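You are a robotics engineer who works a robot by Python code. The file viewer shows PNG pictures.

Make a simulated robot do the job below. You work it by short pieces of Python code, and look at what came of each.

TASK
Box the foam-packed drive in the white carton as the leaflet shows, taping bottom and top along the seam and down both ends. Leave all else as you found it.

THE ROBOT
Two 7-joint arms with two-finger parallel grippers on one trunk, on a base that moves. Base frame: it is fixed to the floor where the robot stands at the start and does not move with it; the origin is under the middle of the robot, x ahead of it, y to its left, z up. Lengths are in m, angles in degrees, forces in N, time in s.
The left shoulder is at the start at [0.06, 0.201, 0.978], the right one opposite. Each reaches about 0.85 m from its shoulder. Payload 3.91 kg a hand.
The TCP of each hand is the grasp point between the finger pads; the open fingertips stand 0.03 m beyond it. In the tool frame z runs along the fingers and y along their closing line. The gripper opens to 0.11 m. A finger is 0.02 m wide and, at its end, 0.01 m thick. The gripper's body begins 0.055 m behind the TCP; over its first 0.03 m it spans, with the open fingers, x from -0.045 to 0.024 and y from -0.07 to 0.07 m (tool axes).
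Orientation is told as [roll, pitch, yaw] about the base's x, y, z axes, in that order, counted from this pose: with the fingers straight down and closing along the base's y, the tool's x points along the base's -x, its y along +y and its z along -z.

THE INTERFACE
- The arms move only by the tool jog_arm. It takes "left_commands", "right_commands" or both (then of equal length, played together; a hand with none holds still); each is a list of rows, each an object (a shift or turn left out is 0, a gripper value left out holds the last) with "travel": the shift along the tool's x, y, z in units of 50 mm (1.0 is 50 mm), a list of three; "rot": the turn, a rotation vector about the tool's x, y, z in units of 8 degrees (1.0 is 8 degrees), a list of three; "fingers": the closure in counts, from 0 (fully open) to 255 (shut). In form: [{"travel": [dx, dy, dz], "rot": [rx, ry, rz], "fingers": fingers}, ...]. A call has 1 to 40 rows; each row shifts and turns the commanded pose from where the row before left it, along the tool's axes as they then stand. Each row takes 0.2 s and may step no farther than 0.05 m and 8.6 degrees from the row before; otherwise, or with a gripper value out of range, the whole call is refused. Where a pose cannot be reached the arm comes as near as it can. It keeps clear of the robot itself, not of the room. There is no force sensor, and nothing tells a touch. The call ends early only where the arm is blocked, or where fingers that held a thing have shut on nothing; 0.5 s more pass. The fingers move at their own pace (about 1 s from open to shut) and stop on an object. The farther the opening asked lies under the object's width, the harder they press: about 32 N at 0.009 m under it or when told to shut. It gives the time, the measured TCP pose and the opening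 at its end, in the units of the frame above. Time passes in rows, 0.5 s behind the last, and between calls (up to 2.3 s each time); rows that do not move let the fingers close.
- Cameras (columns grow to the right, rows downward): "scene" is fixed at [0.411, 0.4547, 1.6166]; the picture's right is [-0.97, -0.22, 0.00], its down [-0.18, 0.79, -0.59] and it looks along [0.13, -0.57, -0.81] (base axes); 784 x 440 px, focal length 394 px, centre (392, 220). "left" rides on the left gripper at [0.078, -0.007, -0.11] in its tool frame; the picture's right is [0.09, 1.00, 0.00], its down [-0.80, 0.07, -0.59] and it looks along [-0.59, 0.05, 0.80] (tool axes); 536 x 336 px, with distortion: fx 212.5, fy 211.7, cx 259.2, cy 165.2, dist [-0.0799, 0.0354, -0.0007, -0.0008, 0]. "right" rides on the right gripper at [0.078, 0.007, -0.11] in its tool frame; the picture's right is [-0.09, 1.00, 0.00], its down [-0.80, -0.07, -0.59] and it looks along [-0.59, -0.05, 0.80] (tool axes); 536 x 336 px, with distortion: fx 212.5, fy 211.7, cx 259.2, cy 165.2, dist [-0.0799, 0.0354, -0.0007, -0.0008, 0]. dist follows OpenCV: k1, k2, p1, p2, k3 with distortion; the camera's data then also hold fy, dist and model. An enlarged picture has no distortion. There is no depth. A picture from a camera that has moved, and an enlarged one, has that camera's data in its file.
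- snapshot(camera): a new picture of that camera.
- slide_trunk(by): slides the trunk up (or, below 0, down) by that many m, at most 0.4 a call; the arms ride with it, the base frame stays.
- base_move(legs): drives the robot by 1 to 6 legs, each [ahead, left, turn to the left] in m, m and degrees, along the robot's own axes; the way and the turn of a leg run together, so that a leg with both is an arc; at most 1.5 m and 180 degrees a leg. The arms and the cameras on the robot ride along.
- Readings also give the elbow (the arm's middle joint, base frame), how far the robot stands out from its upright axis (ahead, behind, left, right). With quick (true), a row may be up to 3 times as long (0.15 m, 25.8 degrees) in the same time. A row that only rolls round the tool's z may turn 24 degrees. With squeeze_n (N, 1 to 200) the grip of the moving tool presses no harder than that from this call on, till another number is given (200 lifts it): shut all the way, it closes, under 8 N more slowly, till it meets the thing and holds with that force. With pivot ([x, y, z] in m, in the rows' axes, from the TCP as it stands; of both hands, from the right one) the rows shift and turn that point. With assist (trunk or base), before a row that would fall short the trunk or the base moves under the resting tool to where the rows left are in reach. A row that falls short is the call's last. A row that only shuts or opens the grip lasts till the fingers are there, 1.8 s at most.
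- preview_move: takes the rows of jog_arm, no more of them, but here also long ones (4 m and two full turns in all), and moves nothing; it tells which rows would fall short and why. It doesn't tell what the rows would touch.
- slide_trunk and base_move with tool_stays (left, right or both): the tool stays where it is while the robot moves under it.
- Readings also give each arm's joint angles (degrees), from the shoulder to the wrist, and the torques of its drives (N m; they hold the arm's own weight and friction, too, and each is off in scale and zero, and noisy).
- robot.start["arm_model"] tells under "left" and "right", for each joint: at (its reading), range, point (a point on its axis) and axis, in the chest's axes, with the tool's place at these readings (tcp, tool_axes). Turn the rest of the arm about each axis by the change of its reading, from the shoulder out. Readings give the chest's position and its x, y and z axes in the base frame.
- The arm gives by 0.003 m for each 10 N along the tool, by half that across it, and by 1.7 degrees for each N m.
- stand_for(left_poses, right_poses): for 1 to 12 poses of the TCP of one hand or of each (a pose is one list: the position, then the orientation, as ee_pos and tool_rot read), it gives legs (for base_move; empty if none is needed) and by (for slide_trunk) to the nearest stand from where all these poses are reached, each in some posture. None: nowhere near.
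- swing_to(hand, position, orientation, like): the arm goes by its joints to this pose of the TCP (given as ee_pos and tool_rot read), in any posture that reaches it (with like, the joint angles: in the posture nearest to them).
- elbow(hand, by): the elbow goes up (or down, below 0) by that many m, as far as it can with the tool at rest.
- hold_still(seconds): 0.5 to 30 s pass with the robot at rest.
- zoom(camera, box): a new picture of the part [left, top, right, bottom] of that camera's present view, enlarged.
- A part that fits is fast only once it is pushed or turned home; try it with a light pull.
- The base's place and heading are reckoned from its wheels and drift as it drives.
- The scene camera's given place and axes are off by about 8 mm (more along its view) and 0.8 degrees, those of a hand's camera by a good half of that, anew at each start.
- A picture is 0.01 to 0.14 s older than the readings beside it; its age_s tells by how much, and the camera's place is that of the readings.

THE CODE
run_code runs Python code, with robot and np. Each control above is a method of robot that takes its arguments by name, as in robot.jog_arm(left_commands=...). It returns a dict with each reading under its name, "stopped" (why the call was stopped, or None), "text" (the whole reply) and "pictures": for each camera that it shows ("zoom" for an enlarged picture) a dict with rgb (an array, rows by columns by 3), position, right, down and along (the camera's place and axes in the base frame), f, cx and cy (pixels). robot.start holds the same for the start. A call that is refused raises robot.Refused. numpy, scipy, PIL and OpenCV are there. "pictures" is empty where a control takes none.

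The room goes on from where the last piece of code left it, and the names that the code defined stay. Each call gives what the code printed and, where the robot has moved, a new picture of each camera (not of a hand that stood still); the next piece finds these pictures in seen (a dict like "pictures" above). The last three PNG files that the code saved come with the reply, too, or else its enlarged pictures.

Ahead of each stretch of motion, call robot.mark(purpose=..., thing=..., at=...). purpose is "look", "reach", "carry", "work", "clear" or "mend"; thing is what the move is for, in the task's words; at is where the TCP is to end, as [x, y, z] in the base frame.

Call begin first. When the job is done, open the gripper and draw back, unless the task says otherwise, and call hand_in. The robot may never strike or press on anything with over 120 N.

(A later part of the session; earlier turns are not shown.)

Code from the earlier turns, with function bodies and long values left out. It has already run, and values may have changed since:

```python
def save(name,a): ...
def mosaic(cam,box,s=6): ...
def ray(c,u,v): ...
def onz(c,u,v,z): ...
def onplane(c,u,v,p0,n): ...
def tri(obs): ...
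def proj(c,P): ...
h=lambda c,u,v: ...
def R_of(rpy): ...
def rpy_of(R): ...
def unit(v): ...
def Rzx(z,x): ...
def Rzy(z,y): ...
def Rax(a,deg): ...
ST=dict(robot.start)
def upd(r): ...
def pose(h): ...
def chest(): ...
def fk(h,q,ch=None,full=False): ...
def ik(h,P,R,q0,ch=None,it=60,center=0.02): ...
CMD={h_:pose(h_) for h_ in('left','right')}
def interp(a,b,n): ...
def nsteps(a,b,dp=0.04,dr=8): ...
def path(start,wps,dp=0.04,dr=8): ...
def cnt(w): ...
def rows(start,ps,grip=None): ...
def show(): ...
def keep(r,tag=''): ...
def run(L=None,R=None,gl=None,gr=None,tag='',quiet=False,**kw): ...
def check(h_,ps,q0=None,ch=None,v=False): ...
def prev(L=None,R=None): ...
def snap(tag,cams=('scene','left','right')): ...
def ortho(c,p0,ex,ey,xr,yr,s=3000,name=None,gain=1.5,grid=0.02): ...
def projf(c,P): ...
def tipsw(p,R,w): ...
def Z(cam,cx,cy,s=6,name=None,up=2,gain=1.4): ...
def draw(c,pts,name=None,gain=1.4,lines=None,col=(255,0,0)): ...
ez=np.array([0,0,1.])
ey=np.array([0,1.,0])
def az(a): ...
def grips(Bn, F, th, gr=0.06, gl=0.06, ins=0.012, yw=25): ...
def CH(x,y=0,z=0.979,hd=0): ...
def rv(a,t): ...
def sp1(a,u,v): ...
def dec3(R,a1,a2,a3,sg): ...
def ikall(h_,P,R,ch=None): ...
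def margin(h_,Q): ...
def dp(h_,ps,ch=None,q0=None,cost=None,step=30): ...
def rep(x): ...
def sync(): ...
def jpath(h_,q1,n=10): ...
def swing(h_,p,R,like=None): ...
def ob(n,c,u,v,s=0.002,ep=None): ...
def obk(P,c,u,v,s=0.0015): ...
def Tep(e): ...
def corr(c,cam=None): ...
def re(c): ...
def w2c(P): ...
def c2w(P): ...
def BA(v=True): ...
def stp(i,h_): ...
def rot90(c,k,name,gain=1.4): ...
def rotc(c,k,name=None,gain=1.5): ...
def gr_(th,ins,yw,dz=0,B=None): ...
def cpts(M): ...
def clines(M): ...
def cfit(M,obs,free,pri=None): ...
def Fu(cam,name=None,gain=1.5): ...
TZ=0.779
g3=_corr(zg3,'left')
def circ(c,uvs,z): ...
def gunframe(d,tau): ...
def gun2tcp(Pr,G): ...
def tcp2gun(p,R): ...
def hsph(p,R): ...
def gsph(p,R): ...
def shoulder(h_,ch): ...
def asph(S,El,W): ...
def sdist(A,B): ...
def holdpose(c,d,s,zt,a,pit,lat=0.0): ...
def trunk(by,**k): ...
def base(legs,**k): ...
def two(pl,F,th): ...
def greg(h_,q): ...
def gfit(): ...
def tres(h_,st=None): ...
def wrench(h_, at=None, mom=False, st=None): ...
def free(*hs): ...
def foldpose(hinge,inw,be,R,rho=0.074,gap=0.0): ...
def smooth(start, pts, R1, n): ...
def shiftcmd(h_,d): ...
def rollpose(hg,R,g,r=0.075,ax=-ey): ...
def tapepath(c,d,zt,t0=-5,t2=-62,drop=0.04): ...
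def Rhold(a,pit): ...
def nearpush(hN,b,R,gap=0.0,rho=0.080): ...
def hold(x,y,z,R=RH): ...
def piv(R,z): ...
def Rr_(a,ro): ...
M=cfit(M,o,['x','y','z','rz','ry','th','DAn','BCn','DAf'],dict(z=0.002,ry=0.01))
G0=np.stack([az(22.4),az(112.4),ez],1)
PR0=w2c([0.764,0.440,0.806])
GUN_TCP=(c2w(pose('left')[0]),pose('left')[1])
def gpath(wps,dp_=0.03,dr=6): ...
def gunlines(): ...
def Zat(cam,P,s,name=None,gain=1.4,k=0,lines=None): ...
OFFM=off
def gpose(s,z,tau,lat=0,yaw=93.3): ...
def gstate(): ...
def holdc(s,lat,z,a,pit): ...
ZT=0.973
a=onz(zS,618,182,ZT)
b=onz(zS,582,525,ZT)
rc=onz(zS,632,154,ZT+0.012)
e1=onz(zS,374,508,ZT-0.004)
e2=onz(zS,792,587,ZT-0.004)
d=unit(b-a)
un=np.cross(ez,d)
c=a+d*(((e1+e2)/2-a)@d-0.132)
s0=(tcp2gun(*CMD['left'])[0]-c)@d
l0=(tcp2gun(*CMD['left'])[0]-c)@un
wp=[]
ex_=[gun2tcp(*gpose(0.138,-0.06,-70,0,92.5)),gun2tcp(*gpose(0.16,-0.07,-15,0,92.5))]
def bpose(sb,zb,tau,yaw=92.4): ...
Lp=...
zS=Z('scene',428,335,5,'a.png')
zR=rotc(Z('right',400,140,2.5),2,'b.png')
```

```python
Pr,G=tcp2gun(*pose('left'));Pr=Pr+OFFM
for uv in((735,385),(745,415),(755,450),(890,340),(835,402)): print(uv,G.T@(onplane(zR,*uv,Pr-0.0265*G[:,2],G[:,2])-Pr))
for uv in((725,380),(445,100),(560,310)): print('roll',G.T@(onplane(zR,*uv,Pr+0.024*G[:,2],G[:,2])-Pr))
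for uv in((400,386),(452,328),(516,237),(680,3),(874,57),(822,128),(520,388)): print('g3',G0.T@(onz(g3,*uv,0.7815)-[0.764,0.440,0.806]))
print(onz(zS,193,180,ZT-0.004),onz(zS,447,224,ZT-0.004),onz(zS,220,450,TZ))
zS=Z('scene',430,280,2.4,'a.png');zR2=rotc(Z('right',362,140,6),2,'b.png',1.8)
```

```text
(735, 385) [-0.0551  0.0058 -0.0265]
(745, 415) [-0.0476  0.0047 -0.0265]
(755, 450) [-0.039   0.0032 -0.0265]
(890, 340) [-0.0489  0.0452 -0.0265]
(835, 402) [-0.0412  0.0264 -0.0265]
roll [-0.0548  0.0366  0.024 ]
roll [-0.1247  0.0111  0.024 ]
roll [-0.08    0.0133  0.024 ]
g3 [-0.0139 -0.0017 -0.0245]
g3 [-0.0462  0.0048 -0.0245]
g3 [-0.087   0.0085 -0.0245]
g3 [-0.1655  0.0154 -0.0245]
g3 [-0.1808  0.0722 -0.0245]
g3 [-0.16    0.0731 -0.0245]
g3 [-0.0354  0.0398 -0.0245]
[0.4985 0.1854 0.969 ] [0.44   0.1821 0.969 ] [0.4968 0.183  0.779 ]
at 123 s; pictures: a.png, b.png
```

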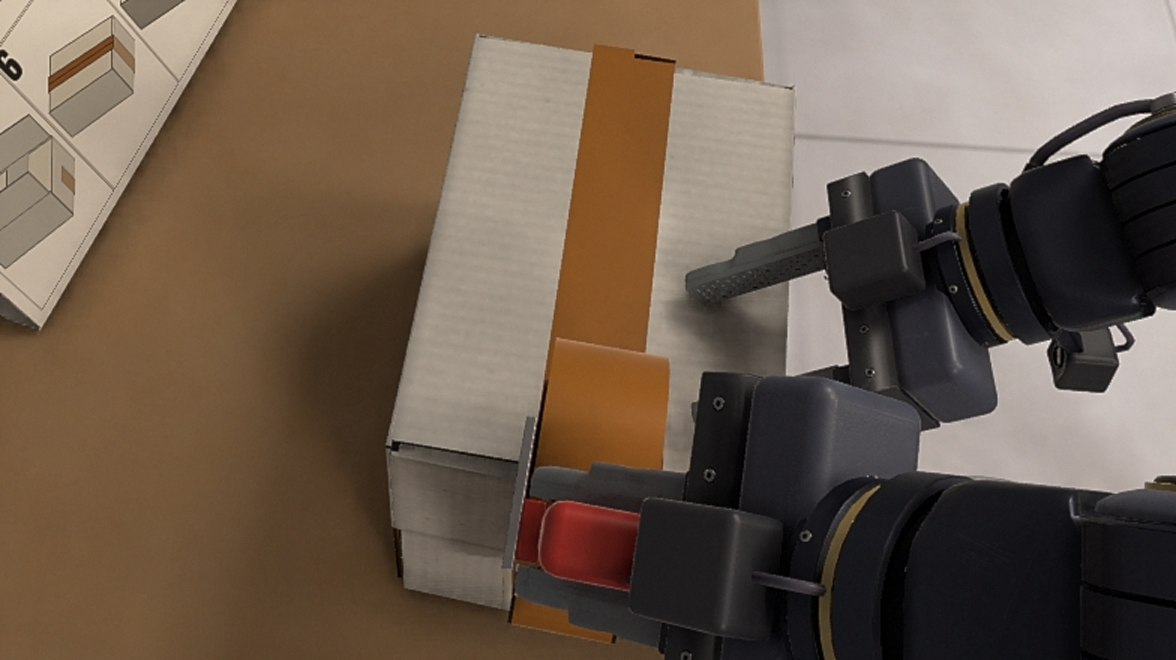

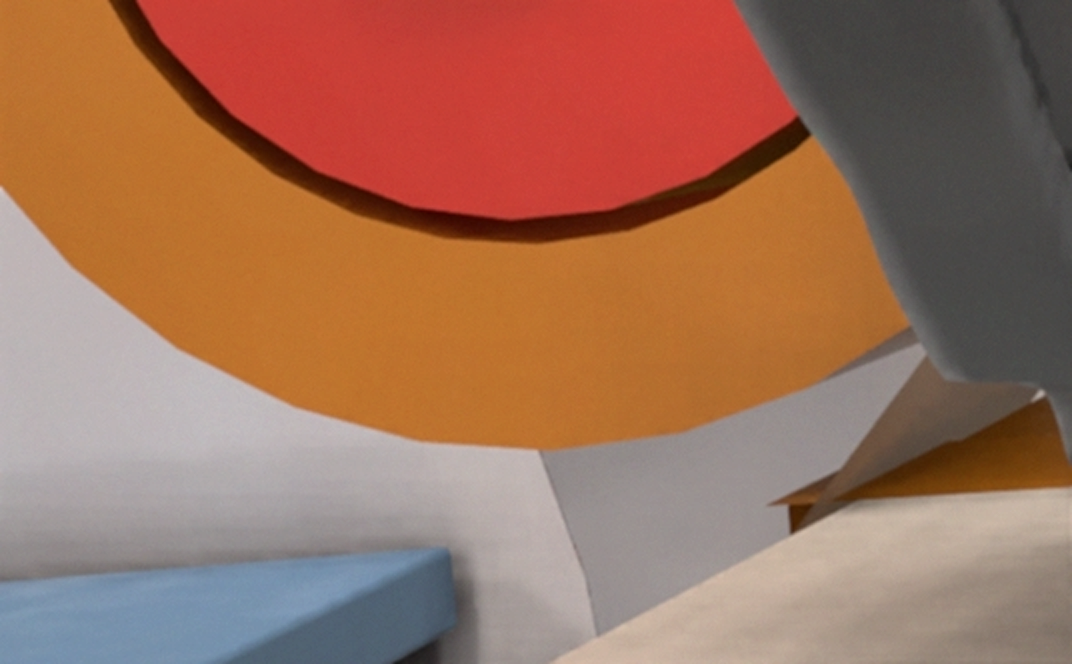

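```python
Lp=gpath([gpose(0.156,-0.058,-28,0,92.4),gpose(0.156,-0.056,-84,0,92.4)],0.008,8)
print(prev(Lp))
robot.mark(purpose='look',thing='tape at the blade',at=list(map(float,Lp[-1][0])))
if 'every' in prev(Lp): run(Lp);gstate()
zS=Z('scene',428,335,6,'a.png')
```

```text
every row is in reach
left [0.3925 0.4459 0.9712] [-85.1, -4.1, 43.1] w 0.0217 err [ 0.0045 -0.0025 -0.0019] [0.38 0.04 0.68]
   q [58.7, 47.8, 11.5, 77.6, 64.1, 78.4, -51.2] tau [-4.04, -17.74, 4.06, -3.11, 1.59, 1.63, 0.33]
right [0.3428 0.0949 0.9999] [0.2, -51.7, 10.1] w 0.0601 err [ 0.0004 -0.0007  0.0057] [ 0.25 -0.67  0.26]
   q [-88.8, 62.2, -54.9, 112.7, 24.6, -2.3, 20.7] tau [0.47, -7.19, -0.53, -0.06, 0.08, 1.65, 0.12]
t 125.0 base [-0.1152, 0.0005, 0.5] chest [-0.1151, 0.003, 1.0778] stopped None
roller s,lat,z [ 0.1564 -0.0015 -0.0574] cmd [ 0.156 -0.    -0.056] force [-0.1 -0.  -2.5] right force [ 0.8 -0.8 13.4] w 0.0217
at 125 s; pictures: scene, left, a.png
```

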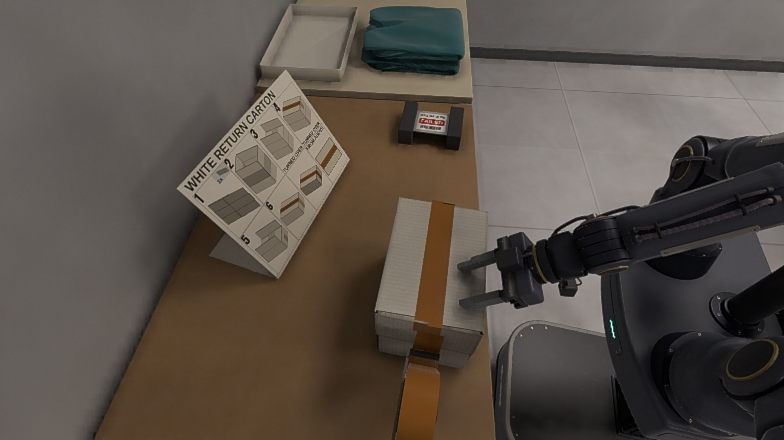

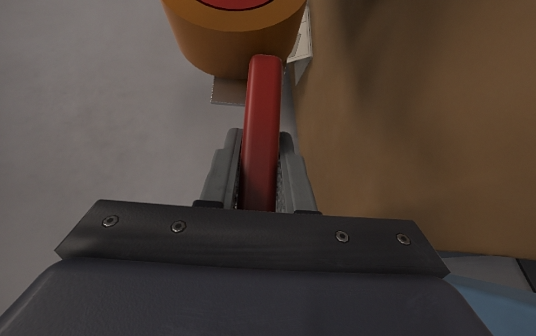

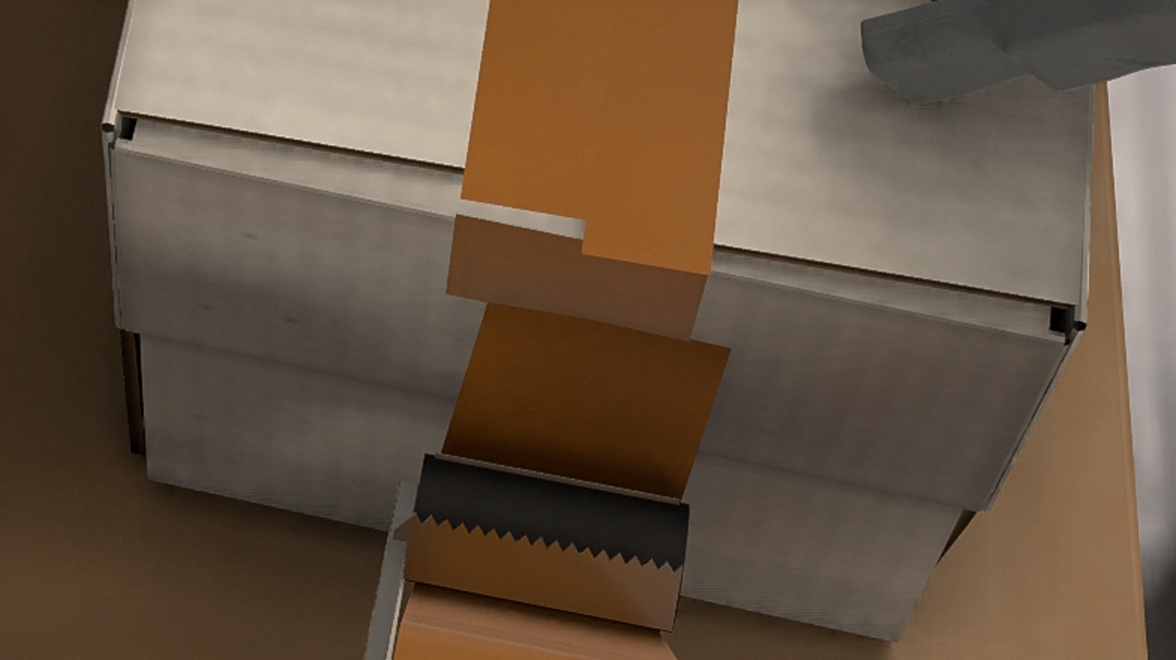

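```python
e1=onz(zS,116,150,ZT-0.004);e2=onz(zS,1064,343,ZT-0.004);wn=np.cross(ez,unit(e1-e2));print(e1,e2,np.degrees(np.arctan2(wn[1],wn[0])),np.linalg.norm(e1-e2))
for uv in((456,214),(447,293),(709,275),(690,341),(487,303),(731,350),(120,328),(990,510)): print(onplane(zS,*uv,e1,wn)-[0,0,ZT])
for uv in((461,199),(586,221),(583,252),(711,274)):print(onz(zS,*uv,ZT))
print(((e1+e2)/2-c)@d,((e1+e2)/2-c)@un)
```

```text
[0.4985 0.1844 0.969 ] [0.3191 0.1798 0.969 ] 91.46057437015324 0.1794011458937005
[ 0.4329  0.1827 -0.0016]
[ 0.4328  0.1827 -0.0409]
[ 0.3847  0.1815 -0.006 ]
[ 0.3848  0.1815 -0.0399]
[ 0.4247  0.1825 -0.0418]
[ 0.3768  0.1813 -0.0401]
[ 0.5002  0.1844 -0.0971]
[ 0.317   0.1798 -0.0968]
[0.4326 0.1803 0.973 ]
[0.409 0.179 0.973]
[0.4085 0.1851 0.973 ]
[0.3846 0.1837 0.973 ]
0.12309728136461287 -0.0006801652636912366
at 125 s; pictures: none, as the robot has not moved
```

```python
Y=91.5
Lp=gpath([gpose(0.137,-0.042,-68,0,Y),gpose(0.128,-0.041,-62,0,Y),gpose(0.127,-0.042,-50,0,Y),gpose(0.126,-0.040,-40,0,Y),gpose(0.128,-0.036,-33,0,Y)],0.008,5)
robot.mark(purpose='work',thing='cut the tape',at=list(map(float,Lp[-1][0])))
if 'every' in prev(Lp): run(Lp);gstate()
zR2=rotc(Z('right',362,135,5),2,'b.png',1.8)
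```

```text
left [0.4022 0.2903 1.153 ] [-39.4, -33.5, 25.8] w 0.0221 err [ 0.0049 -0.0001 -0.0012] [ 1.05 -0.3   0.12]
   q [25.8, 5.9, 12.7, 100.1, 26.2, 38.0, -23.8] tau [-4.46, -9.52, 5.41, -6.42, 2.52, 0.36, 0.79]
right [0.3428 0.0946 0.9999] [0.2, -51.7, 10.1] w 0.0602 err [ 0.0004 -0.001   0.0057] [ 0.25 -0.67  0.26]
   q [-88.9, 62.4, -55.0, 112.6, 24.7, -2.1, 20.7] tau [-0.15, -7.42, -0.38, -0.6, 0.05, 1.9, 0.1]
t 128.0 base [-0.1152, 0.0005, 0.5] chest [-0.115, 0.0025, 1.0785] stopped None
roller s,lat,z [ 0.1342 -0.001  -0.037 ] cmd [ 0.128  0.    -0.036] force [ 4.  -0.2 -4.3] right force [ 0.4 -2.7 13. ] w 0.0221
at 128 s; pictures: scene, left, b.png
```

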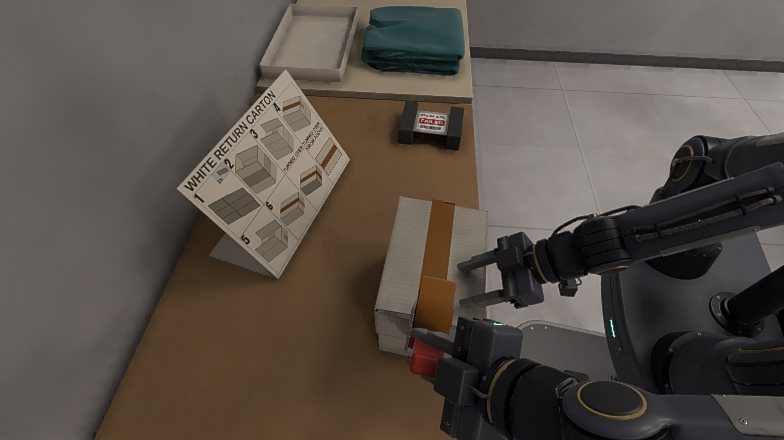

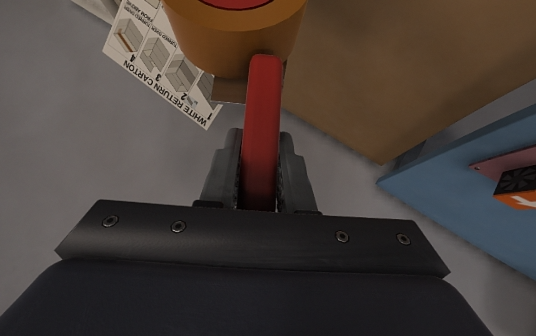

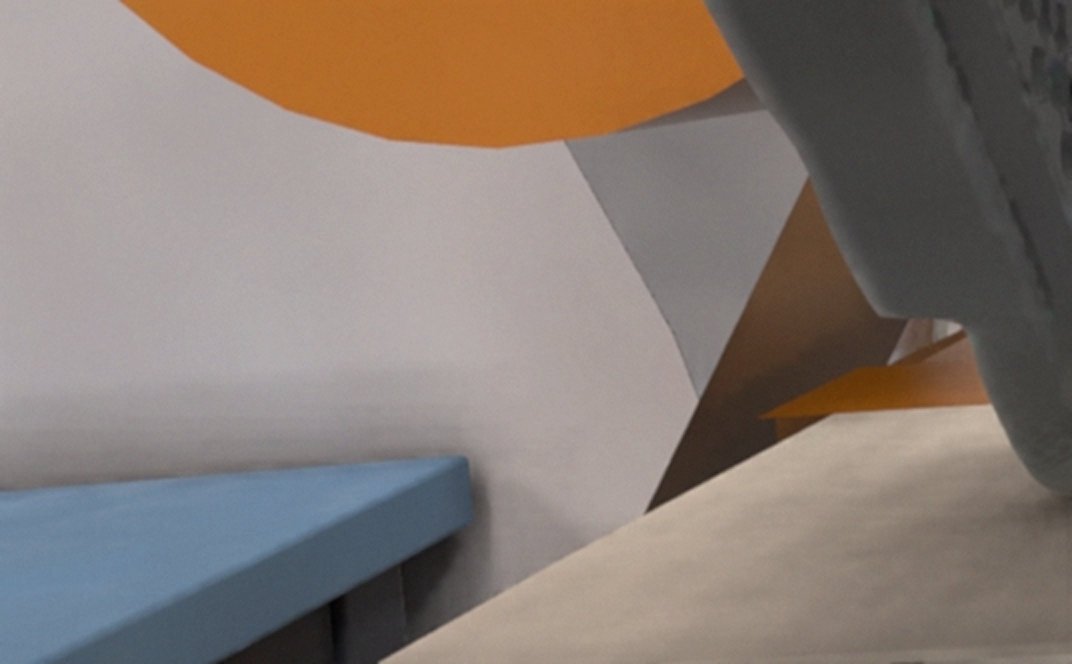

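```python
Lp=gpath([bpose(0.112,-0.015,-24,Y)],0.004,3)
run(Lp,quiet=True);gstate()
Lp=gpath([gpose(0.143,-0.042,-32,0,Y),gpose(0.152,-0.050,-80,0,Y)],0.008,8)
robot.mark(purpose='clear',thing='tape gun',at=list(map(float,Lp[-1][0])))
run(Lp);gstate()
zS=Z('scene',428,335,6,'a.png')
```

```text
roller s,lat,z [ 0.1374  0.0035 -0.0373] cmd [ 0.1303 -0.     -0.0366] force [ 4.7 -0.5 -2.7] right force [ 0.6 -2.5 12.5] w 0.0221
left [0.3954 0.4385 0.9912] [-81.9, -6.5, 41.5] w 0.0217 err [ 0.0033 -0.0017 -0.0041] [0.36 0.23 0.28]
   q [56.9, 43.6, 11.2, 79.3, 62.4, 76.6, -50.7] tau [-4.29, -17.41, 4.26, -3.35, 1.85, 1.57, 0.27]
right [0.343  0.0949 0.9999] [0.2, -51.7, 10.1] w 0.06 err [ 0.0006 -0.0007  0.0057] [ 0.25 -0.67  0.26]
   q [-88.9, 62.1, -55.0, 112.7, 24.6, -2.1, 20.7] tau [0.42, -7.26, -0.45, -0.1, 0.09, 1.65, 0.11]
t 131.0 base [-0.1152, 0.0005, 0.5] chest [-0.1147, 0.0017, 1.0774] stopped None
roller s,lat,z [ 0.1534  0.0015 -0.0535] cmd [ 0.152 -0.    -0.05 ] force [ 0.4  0.6 -2.6] right force [ 0.7 -0.9 13.4] w 0.0217
at 131 s; pictures: scene, left, a.png
```

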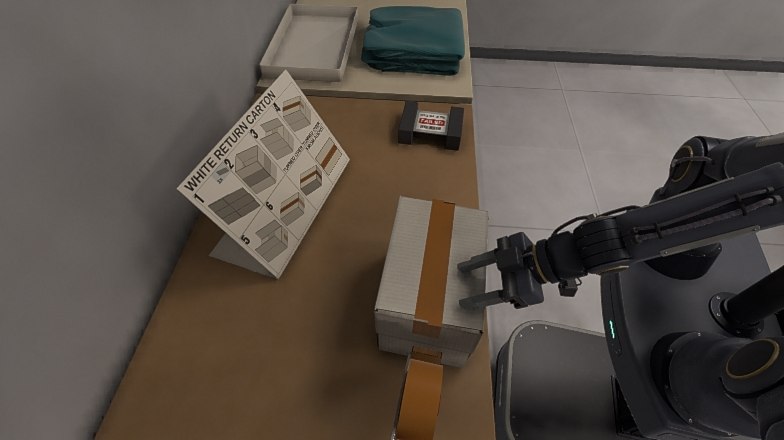

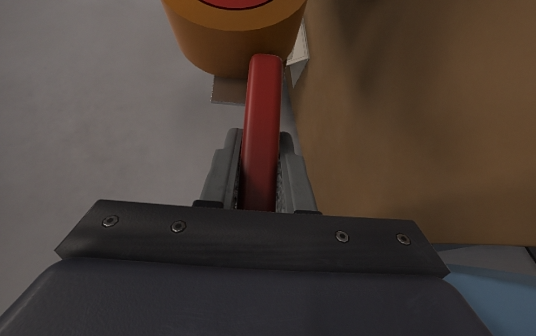

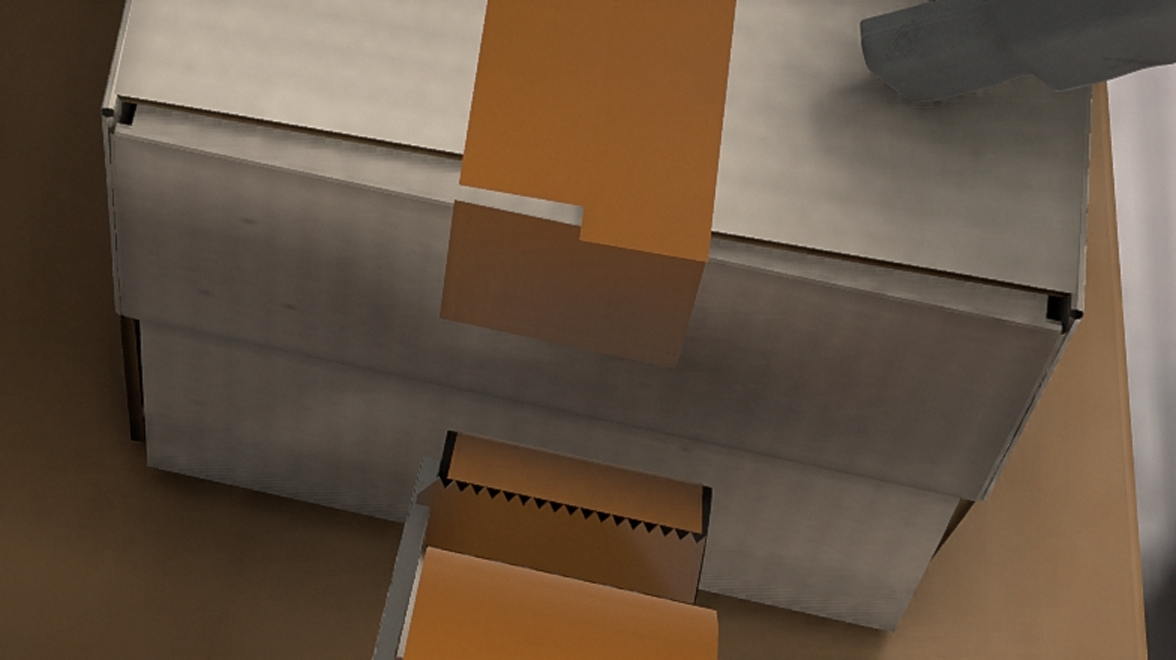

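```python
shiftcmd('left',[0.0034,-0.0003,-0.0028])
e1=onz(zS,116,134,ZT-0.004);e2=onz(zS,1062,331,ZT-0.004);EL=(e1+e2)/2;print(EL,np.degrees(np.arctan2(*(e1-e2)[[1,0]])))
gh=(w2c(GUN_TCP[0]),GUN_TCP[1])
def putgun_path():
    pl,Rl=CMD['left']
    return path(CMD['left'],[(pl+[0.0,0.02,0.03],Rax(ez,12)@Rl),(gh[0]+[-0.04,0.02,0.17],Rax(ez,-25)@Rax(az(22.4),20)@gh[1]),(gh[0]+[0,0,0.04],gh[1]),(gh[0]+[0,0,0.012],gh[1],0.014)],dp=0.04,dr=8.3)
Lp=putgun_path();print(len(Lp),prev(Lp));print(np.array([tcp2gun(*p)[0] for p in Lp[::2]]).round(2))
ER=EL-0.264*az(93.7)
Rs=Rzx(az(91.5)*np.cos(np.radians(12))-ez*np.sin(np.radians(12)),-ez)
pr,Rr=CMD['right']
tgt=np.r_[ER[:2],0.9]-0.06*Rs[:,2]
Rp=[(pr+0.02*ez,Rr)]+smooth((pr+0.02*ez,Rr),[[0.32,0.0,1.06],[0.36,-0.15,1.08],[0.42,-0.16,1.0],tgt],Rs,14)
print(prev(Lp,Rp),np.array([p+R@[0,0,0.03] for p,R in Rp]).round(3))
```

```text
[0.4095 0.1794 0.969 ] 1.1601095630276168
21 every row is in reach
[[0.43 0.22 0.94]
 [0.48 0.23 0.96]
 [0.53 0.24 0.98]
 [0.58 0.25 1.  ]
 [0.63 0.27 1.  ]
 [0.67 0.3  1.  ]
 [0.7  0.33 0.99]
 [0.73 0.36 0.97]
 [0.75 0.4  0.91]
 [0.76 0.44 0.85]
 [0.76 0.44 0.82]]
every row is in reach [[ 0.365  0.1    0.995]
 [ 0.361  0.074  1.008]
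 [ 0.359  0.046  1.019]
 [ 0.36   0.018  1.027]
 [ 0.364 -0.009  1.032]
 [ 0.369 -0.035  1.034]
 [ 0.376 -0.058  1.033]
 [ 0.384 -0.078  1.028]
 [ 0.393 -0.094  1.019]
 [ 0.402 -0.106  1.007]
 [ 0.41  -0.114  0.991]
 [ 0.417 -0.119  0.973]
 [ 0.423 -0.12   0.953]
 [ 0.426 -0.118  0.93 ]
 [ 0.427 -0.113  0.906]]
at 131 s; pictures: scene
```

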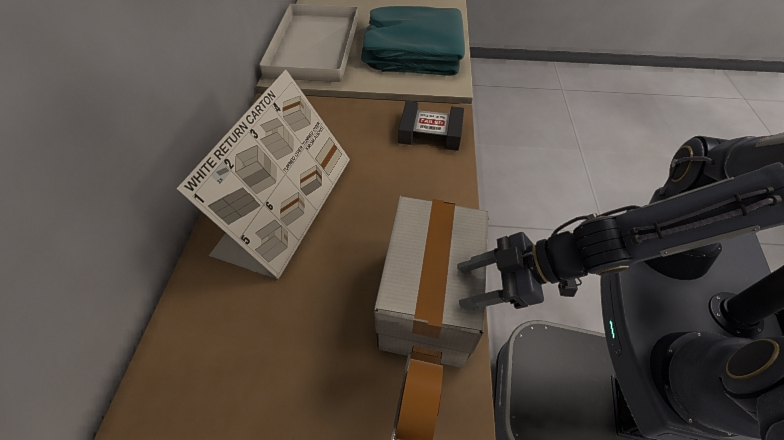

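```python
def boxd(S,cc,yaw,half):
    q=np.abs((S[:,:3]-cc)@Rax(ez,yaw+1e-9))-half
    return (np.linalg.norm(np.clip(q,0,None),axis=1)+np.minimum(q.max(1),0)-S[:,3]).min()
cc=np.r_[((EL+ER)/2)[:2],0.876]
cl=np.array([boxd(hsph(*p)[1:],cc,3.7,[0.094,0.134,0.098]) for p in Rp]);print(cl.round(3))
robot.mark(purpose='carry',thing='tape gun',at=list(map(float,gh[0])))
if cl.min()>0.008:
    run(Lp,Rp,gr={8:0.11})
    print(tcp2gun(*pose('left'))[0],PR0)
    zR=rotc(Z('right',260,110,1.4),2,'b.png');zG=Z('left',255,60,1.7,'a.png')
```

```text
[0.034 0.046 0.056 0.062 0.065 0.065 0.062 0.06  0.06  0.061 0.062 0.063 0.065 0.064 0.061]
left [0.5301 0.3785 0.8272] [-0.1, 49.2, -157.5] w 0.0217 err [ 0.0004 -0.0028  0.0015] [-0.17  0.58  0.28]
   q [-12.4, 70.6, -50.1, 87.1, 160.5, 20.4, 47.8] tau [-6.89, -17.95, -4.88, -4.94, 0.67, 1.38, -0.12]
right [ 0.4314 -0.1427  0.9103] [0.3, -78.3, 91.5] w 0.1095 err [ 0.0033 -0.     -0.0022] [0.3  0.07 0.29]
   q [11.4, 63.8, -15.7, 72.6, -115.4, -88.7, 37.2] tau [-4.86, -15.8, 0.83, -3.51, 0.46, -1.26, 0.03]
t 135.6 base [-0.1152, 0.0005, 0.5] chest [-0.1129, 0.0003, 1.0779] stopped None
[0.7624 0.4412 0.817 ] [0.7616 0.4449 0.806 ]
at 136 s; pictures: scene, right, left, b.png, a.png
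```

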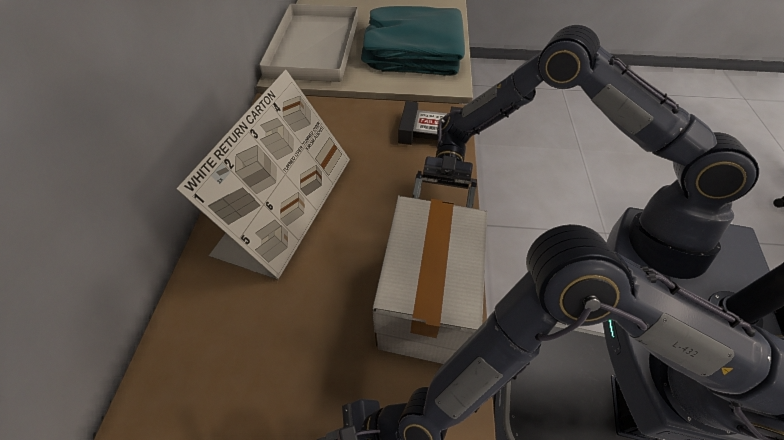

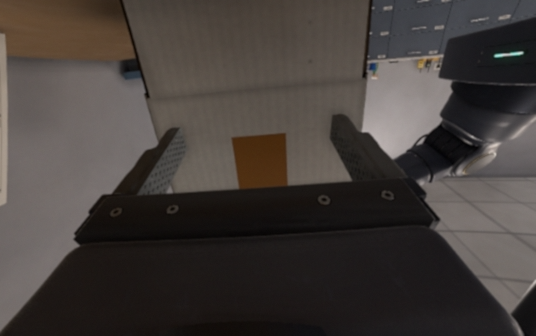

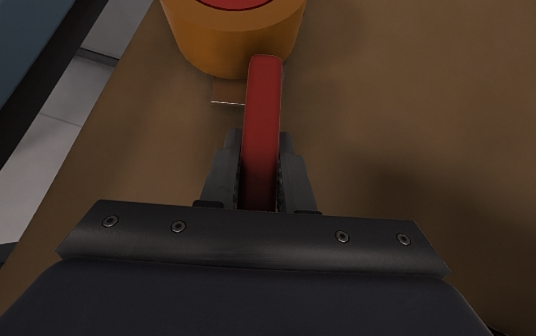

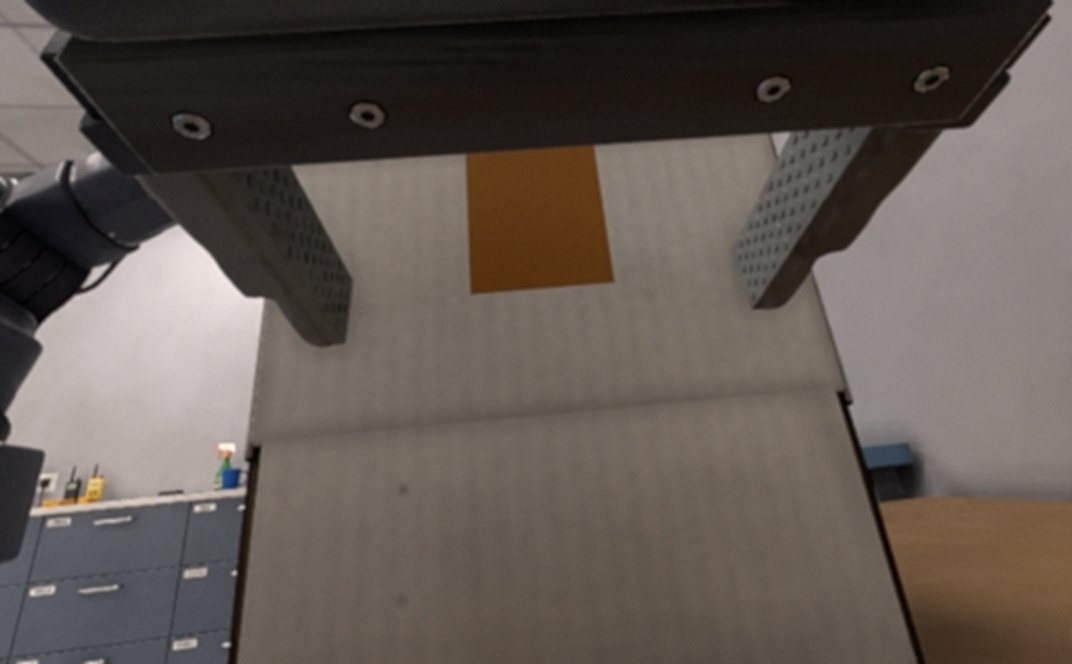

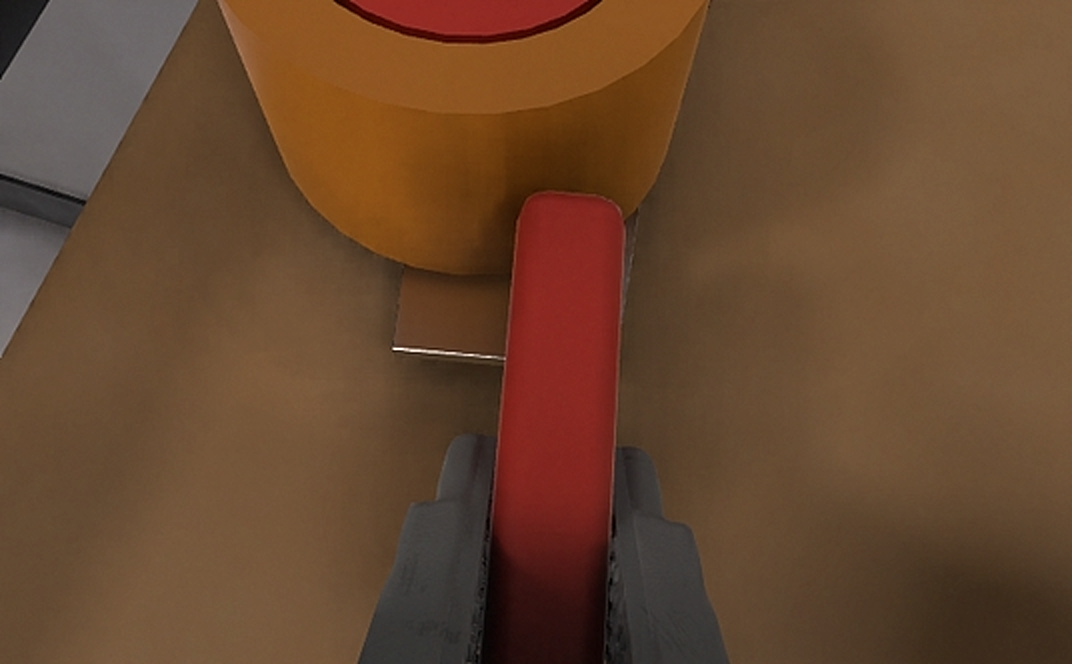

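```python
free('right');shiftcmd('right',[0.002,0,-0.0015])
pl,Rl=CMD['left']
robot.mark(purpose='carry',thing='tape gun',at=list(map(float,gh[0])))
q_=(pl+[0,0.002,-0.0135],Rl)
run(interp(CMD['left'],q_,3),quiet=True)
robot.mark(purpose='clear',thing='tape gun',at=list(map(float,q_[0]+[-0.04,-0.02,0.10])))
run([q_]+interp(q_,(q_[0]+[-0.04,-0.02,0.10],Rl),4),gl={0:0.06})
def squeeze_poses(cg,yaw,rot,gap,tilt=12,skew=None):
    # cg: middle of the grip axis; rot: turn about the carton's long axis
    F=Rax(ez,yaw-90+1e-9)@Rax(ey,rot+1e-9);t=np.radians(tilt*np.cos(np.radians(rot)));out=[]
    for sg in(1,-1):
        R=Rzx([0,-sg*np.cos(t),-np.sin(t)],-ez);tip=np.array([0,sg*(0.132+gap+0.01*abs(np.sin(t))),0])
        out.append((cg+F@(tip-0.03*R[:,2]),F@R))
    return out
cg=np.r_[cc[:2],0.900]
for sg in(1,-1):
    ps=[squeeze_poses(cg,91.3,0,0.02)]+[squeeze_poses(cg+0.05*ez,91.3,sg*r,0) for r in np.linspace(0,180,10)]+[squeeze_poses(cg-0.047*ez,91.3,sg*180,0)]
    print(sg,rep(dp('left',[p[0] for p in ps])),rep(dp('right',[p[1] for p in ps],q0=np.array(ST['right_joint angles']))),sep='\n')
    Lp=path(CMD['left'],[ps[0][0]]);print(prev(Lp[1::2]+[p[0] for p in ps]),'|',prev(R=[p[1] for p in ps]))
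```

```text
left [0.4897 0.3644 0.9125] [-0.4, 49.9, -157.8] w 0.06 err [-0.      0.0011  0.0003] [0.28 0.01 0.21]
   q [-24.7, 60.0, -59.2, 100.7, 149.1, 20.9, 57.5] tau [-4.85, -12.62, -3.38, -3.51, 0.32, 0.41, 0.01]
right [ 0.4314 -0.1429  0.9103] [0.3, -78.3, 91.5] w 0.1095 err [ 0.0013 -0.0002 -0.0007] [0.3  0.07 0.29]
   q [11.5, 63.9, -15.7, 72.4, -115.4, -88.8, 37.2] tau [-4.87, -15.99, 1.04, -3.49, 0.5, -1.27, 0.06]
t 139.5 base [-0.1152, 0.0005, 0.5] chest [-0.1134, -0.0, 1.0781] stopped None
1
(np.float64(4.2), array([ 69.,  34.,  72.,  65., 141.,  34.,  73.]), np.float64(20.0), array([ 60.,  84.,  72.,  70., -18.,  76., -99.]), array([45., 72., 33., 68., 20., 74., 53.]))
(np.float64(54.9), array([70., 20., 57., 67., 33., 31.,  9.]), np.float64(131.0), array([  14.,   63.,  -10.,   75., -119.,  -84.,   37.]), array([ 52.,  90.,  66.,  73., -18.,  63.,  79.]))
left hand would fall short: row 16, 17, 18, 19, 20, 21 (row 16: joint 5, 7 at its end (1 is at the shoulder); short by 0.002 m and 13.0 degrees; another posture of the arm reaches the last pose; with assist the robot looks for a place from which the rows are in reach) | right hand would fall short: row 10, 11, 12 (row 10: joint 7 at its end (1 is at the shoulder); short by 0.002 m and 19.0 degrees; another posture of the arm reaches the last pose; with assist the robot looks for a place from which the rows are in reach)
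-1
(np.float64(6.8), array([ 93.,  50., 133.,  65.,  28.,  23.,  32.]), np.float64(21.0), array([  29.,   61.,   -0.,   70., -131.,  -87.,   42.]), array([  30.,   68.,    4.,   68., -134.,  -83., -140.]))
(np.float64(5.1), array([103.,  49., 135.,  67.,  32.,  31.,  31.]), np.float64(22.0), array([  14.,   63.,  -10.,   75., -119.,  -84.,   37.]), array([  23.,   69.,    6.,   73., -131.,  -74., -141.]))
every row is in reach | every row is in reach
at 140 s; pictures: scene, left
```

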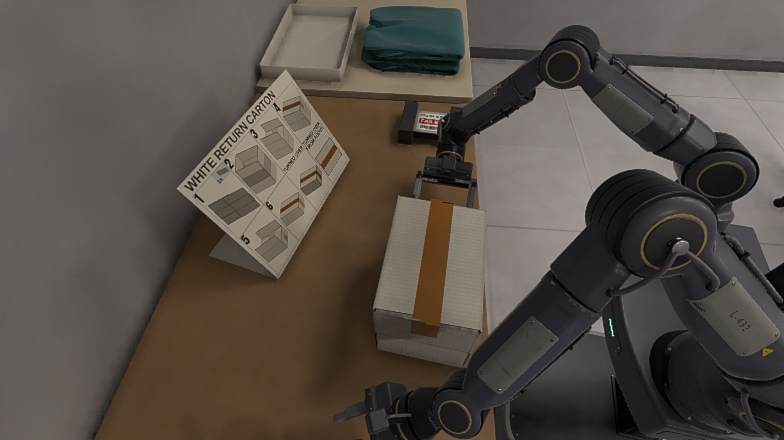

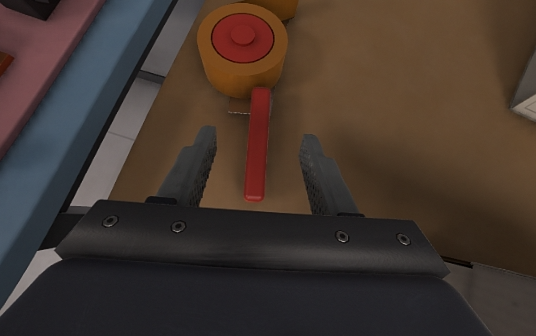

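```python
free('left')
zG=Z('left',260,110,1.5)
def obst(p,boxes):
    S=hsph(*p)[1:];return [round(boxd(S,*b),3) for b in boxes]+[round((S[:,2]-S[:,3]).min()-TZ,3)]
HB=(PR0+G0@[-0.228,0.031,0],22.4,[0.066,0.012,0.017]);RB=(PR0+G0@[-0.105,0.059,0],22.4,[0.055,0.055,0.03])
CB=(cc,3.7,[0.094,0.134,0.098])
tL=squeeze_poses(np.r_[EL[:2],0.9]-0.132*az(91.3),91.3,0,0.022)[0]
Lp=smooth(CMD['left'],[[0.44,0.33,0.97],tL[0]],tL[1],nsteps(CMD['left'],tL,dr=8.3))
cl=np.array([obst(p,[HB,RB,CB]) for p in Lp]);print(len(Lp),cl.min(0))
ps=[squeeze_poses(cg+0.05*ez,91.3,-r,0) for r in np.linspace(0,180,10)]+[squeeze_poses(cg-0.047*ez,91.3,-180,0)]
t=prev(Lp+[p[0] for p in ps]);print(t)
robot.mark(purpose='reach',thing='white carton',at=list(map(float,tL[0])))
if 'every' in t and cl.min()>0.008:
    run(Lp,gl={5:0.11})
    zL=rotc(Z('left',260,110,1.4),2,'a.png');zS=Z('scene',430,280,2.4,'b.png')
```

```text
17 [0.046 0.143 0.056 0.042]
every row is in reach
left [0.409  0.2333 0.9062] [-1.0, -77.7, -87.4] w 0.1095 err [ 0.0007  0.0004 -0.    ] [0.29 0.22 0.32]
   q [63.1, 92.8, 86.3, 71.0, 146.4, -79.6, 90.9] tau [-4.29, -14.05, 6.31, 2.55, 1.12, 0.1, -0.04]
right [ 0.4313 -0.1423  0.9104] [0.3, -78.3, 91.5] w 0.1095 err [ 0.0012  0.0004 -0.0006] [0.3  0.07 0.29]
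   q [11.4, 63.8, -15.7, 72.5, -115.4, -88.8, 37.3] tau [-4.99, -15.75, 1.19, -3.56, 0.49, -1.27, 0.05]
t 143.9 base [-0.1152, 0.0005, 0.5] chest [-0.1141, 0.0009, 1.0778] stopped None
at 144 s; pictures: scene, left, a.png, b.png
```

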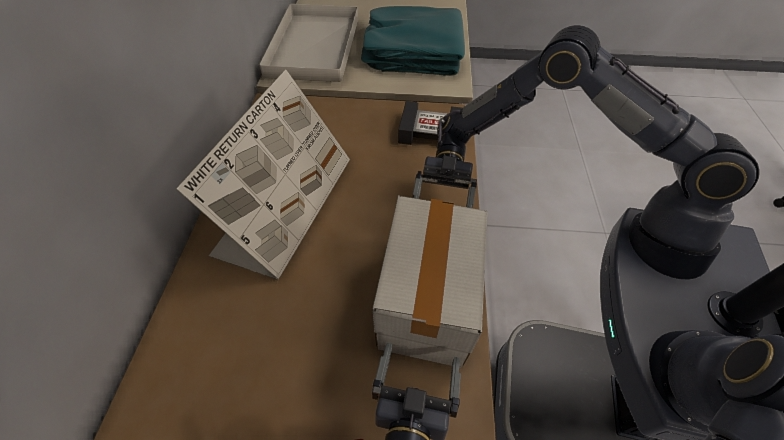

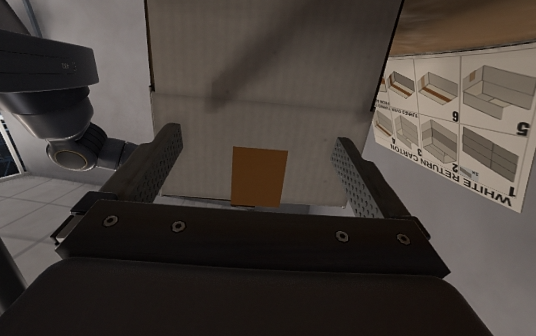

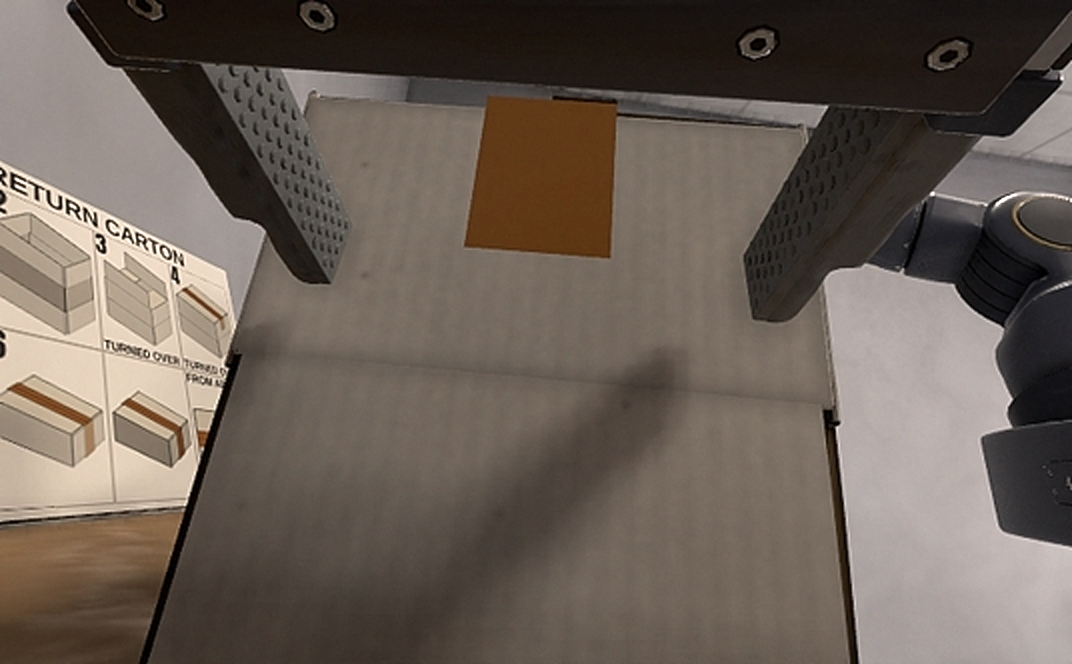

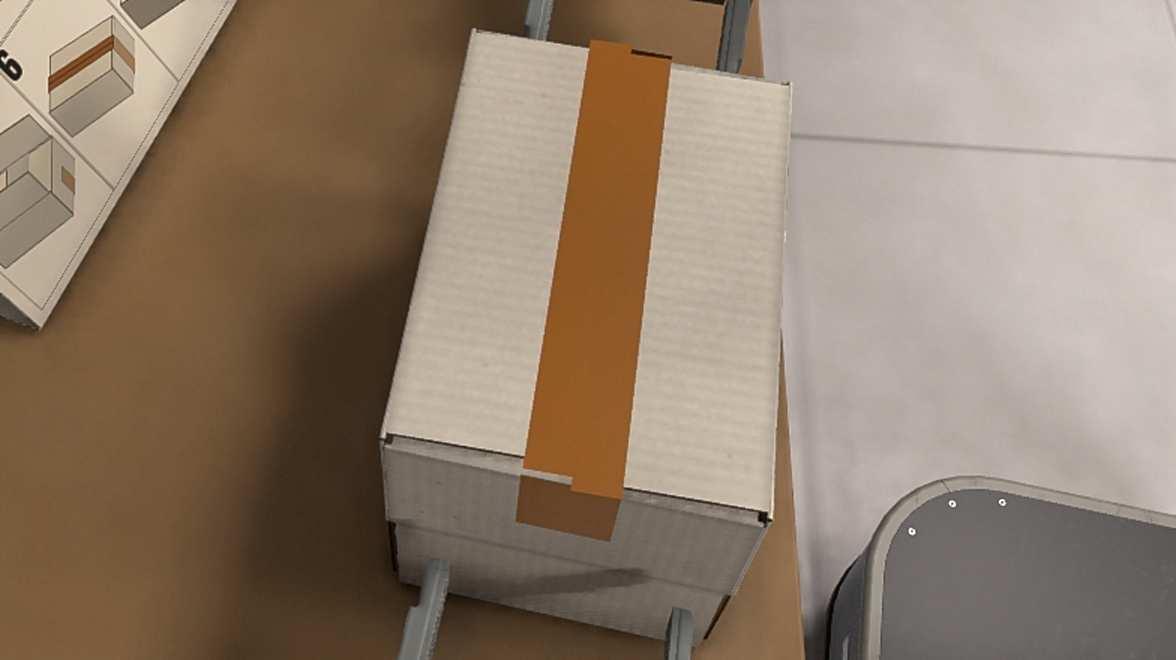

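```python
free('left')
M.update(DAn=90,BCn=90)
o=[('DAnAh',zS,471,30),('BCnBh',zS,791,83),('DAnDh',zS,380,438),('BCnCh',zS,774,516),('CDfDt',zS,400,582),('CDfCt',zS,704,642),('CDfDh',zS,397,522),('CDfCh',zS,726,594),
('CDfDh',zL,242,354),('CDfCh',zL,823,408),('CDnDh',zL,315,97),('CDnCh',zL,798,128),('ABfBh',zR,261,446),('ABfAh',zR,837,392),(('DAfDh','DAfDt'),zL,141,660),(('BCfCh','BCfCt'),zL,857,660)]
M=cfit(M,o,['x','y','z','rz','th','DAf','BCf'],dict(z=0.002))
P,Fm,V=cpts(M);print(V);wy=90+np.degrees(np.arctan2(*(V['A']-V['B'])[[1,0]]));print(wy)
cg=np.array([M['x'],M['y'],0.898])
a=squeeze_poses(cg,wy,0,0.004);b=squeeze_poses(cg,wy,0,-0.004)
robot.mark(purpose='reach',thing='white carton',at=list(map(float,b[0][0])))
run(interp(CMD['left'],a[0],2)+interp(a[0],b[0],3),interp(CMD['right'],a[1],2)+interp(a[1],b[1],3))
def tipF(h_): p,R=pose(h_);return wrench(h_,at=p+0.03*R[:,2])
print(tipF('left'),tipF('right'))
```

```text
{'x': 0.4205, 'y': 0.0459, 'z': 0.9203, 'rz': 0.0634, 'th': 87.8, 'DAf': 0.8, 'BCf': 2.7}
[1.2 2.1 3.  2.5 1.8 2.  0.5 1.5 1.1 1.4 2.5 2.2 1.6 3.1 0.  0. ]
[[-0.0034 -0.0001 -1.    ]
 [-0.0634  0.998   0.0001]
 [ 0.998   0.0634 -0.0034]]
{'B': array([ 0.3388, -0.0864,  0.9206]), 'C': array([0.3223, 0.1739, 0.9206]), 'A': array([ 0.5188, -0.082 ,  0.92  ]), 'D': array([0.5023, 0.1783, 0.92  ])}
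91.39688323488865
left [0.4171 0.2079 0.9049] [-1.0, -77.6, -87.6] w 0.11 err [0.0004 0.0026 0.0007] [0.39 0.22 0.03]
   q [60.7, 93.5, 85.5, 71.5, 146.0, -76.9, 91.7] tau [-8.65, -11.81, 5.29, 5.54, 1.63, 0.53, 0.05]
right [ 0.424  -0.1203  0.9063] [0.1, -78.1, 91.2] w 0.1099 err [-0.0004 -0.0068  0.0021] [ 0.1   0.02 -0.1 ]
   q [9.5, 63.7, -15.0, 76.0, -114.0, -85.5, 35.5] tau [-9.08, -13.92, 4.03, -2.19, 0.57, -2.23, 0.02]
t 145.3 base [-0.1152, 0.0005, 0.5] chest [-0.1141, 0.0009, 1.0778] stopped None
[-2.2  10.44  0.29] [ 1.7  -8.75 -1.01]
at 145 s; pictures: scene, right, left
```

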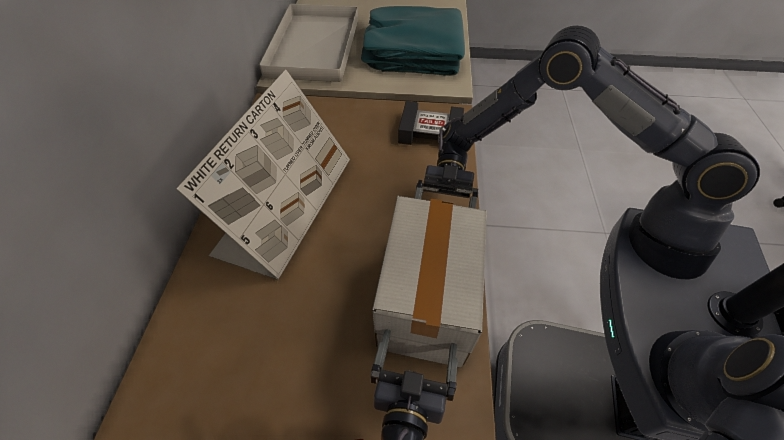

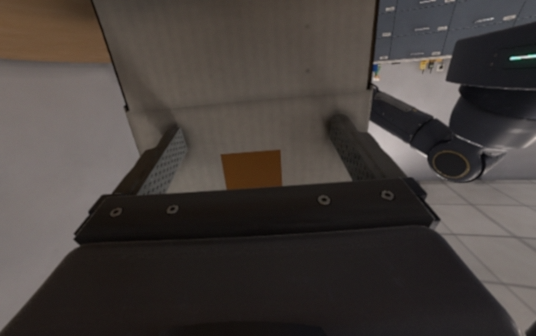

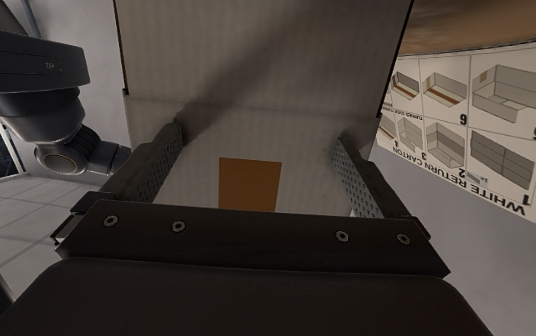

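```python
ps=[squeeze_poses(cg,wy,0,-0.006),squeeze_poses(cg+0.012*ez,wy,0,-0.006),squeeze_poses(cg+0.028*ez,wy,-2,-0.006)]
for ro in np.linspace(2,180,25)[1:]:
    s=ro/180;z=np.interp(ro,[2,20,45,90,130,160,180],[0.926,0.948,0.955,0.94,0.922,0.902,0.872])
    ps.append(squeeze_poses(np.array([cg[0]+(0.425-cg[0])*s,cg[1]+(0.05-cg[1])*s,z]),wy,-ro,-0.006))
Lp,Rp=map(list,zip(*ps));t=prev(Lp,Rp);print(t)
robot.mark(purpose='carry',thing='white carton',at=list(map(float,Lp[-1][0]-0.018*ez)))
if 'every' in t: run(Lp,Rp)
print(tipF('left'),tipF('right'))
zS=Z('scene',430,290,2.4,'a.png')
```

```text
every row is in reach
left [0.421  0.2127 0.8788] [0.7, 78.2, 91.9] w 0.1099 err [-0.0002  0.0053  0.0006] [-0.2   0.14 -0.18]
   q [59.6, 106.3, 101.0, 67.5, 128.4, -86.2, -83.8] tau [-11.01, -10.35, 3.28, 7.51, 1.87, 0.99, 0.07]
right [ 0.4296 -0.116   0.8784] [-0.2, 78.0, -88.9] w 0.1098 err [ 0.0008 -0.0086  0.0002] [-0.    0.04 -0.1 ]
   q [22.4, 67.1, 6.1, 72.7, -130.1, -74.6, -138.9] tau [-10.73, -12.51, 6.56, 0.25, 0.74, -2.42, 0.04]
t 151.2 base [-0.1152, 0.0005, 0.5] chest [-0.1138, 0.0001, 1.0785] stopped None
[-3.77 14.73 -0.35] [  2.09 -12.79  -1.08]
at 151 s; pictures: scene, right, left, a.png
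```

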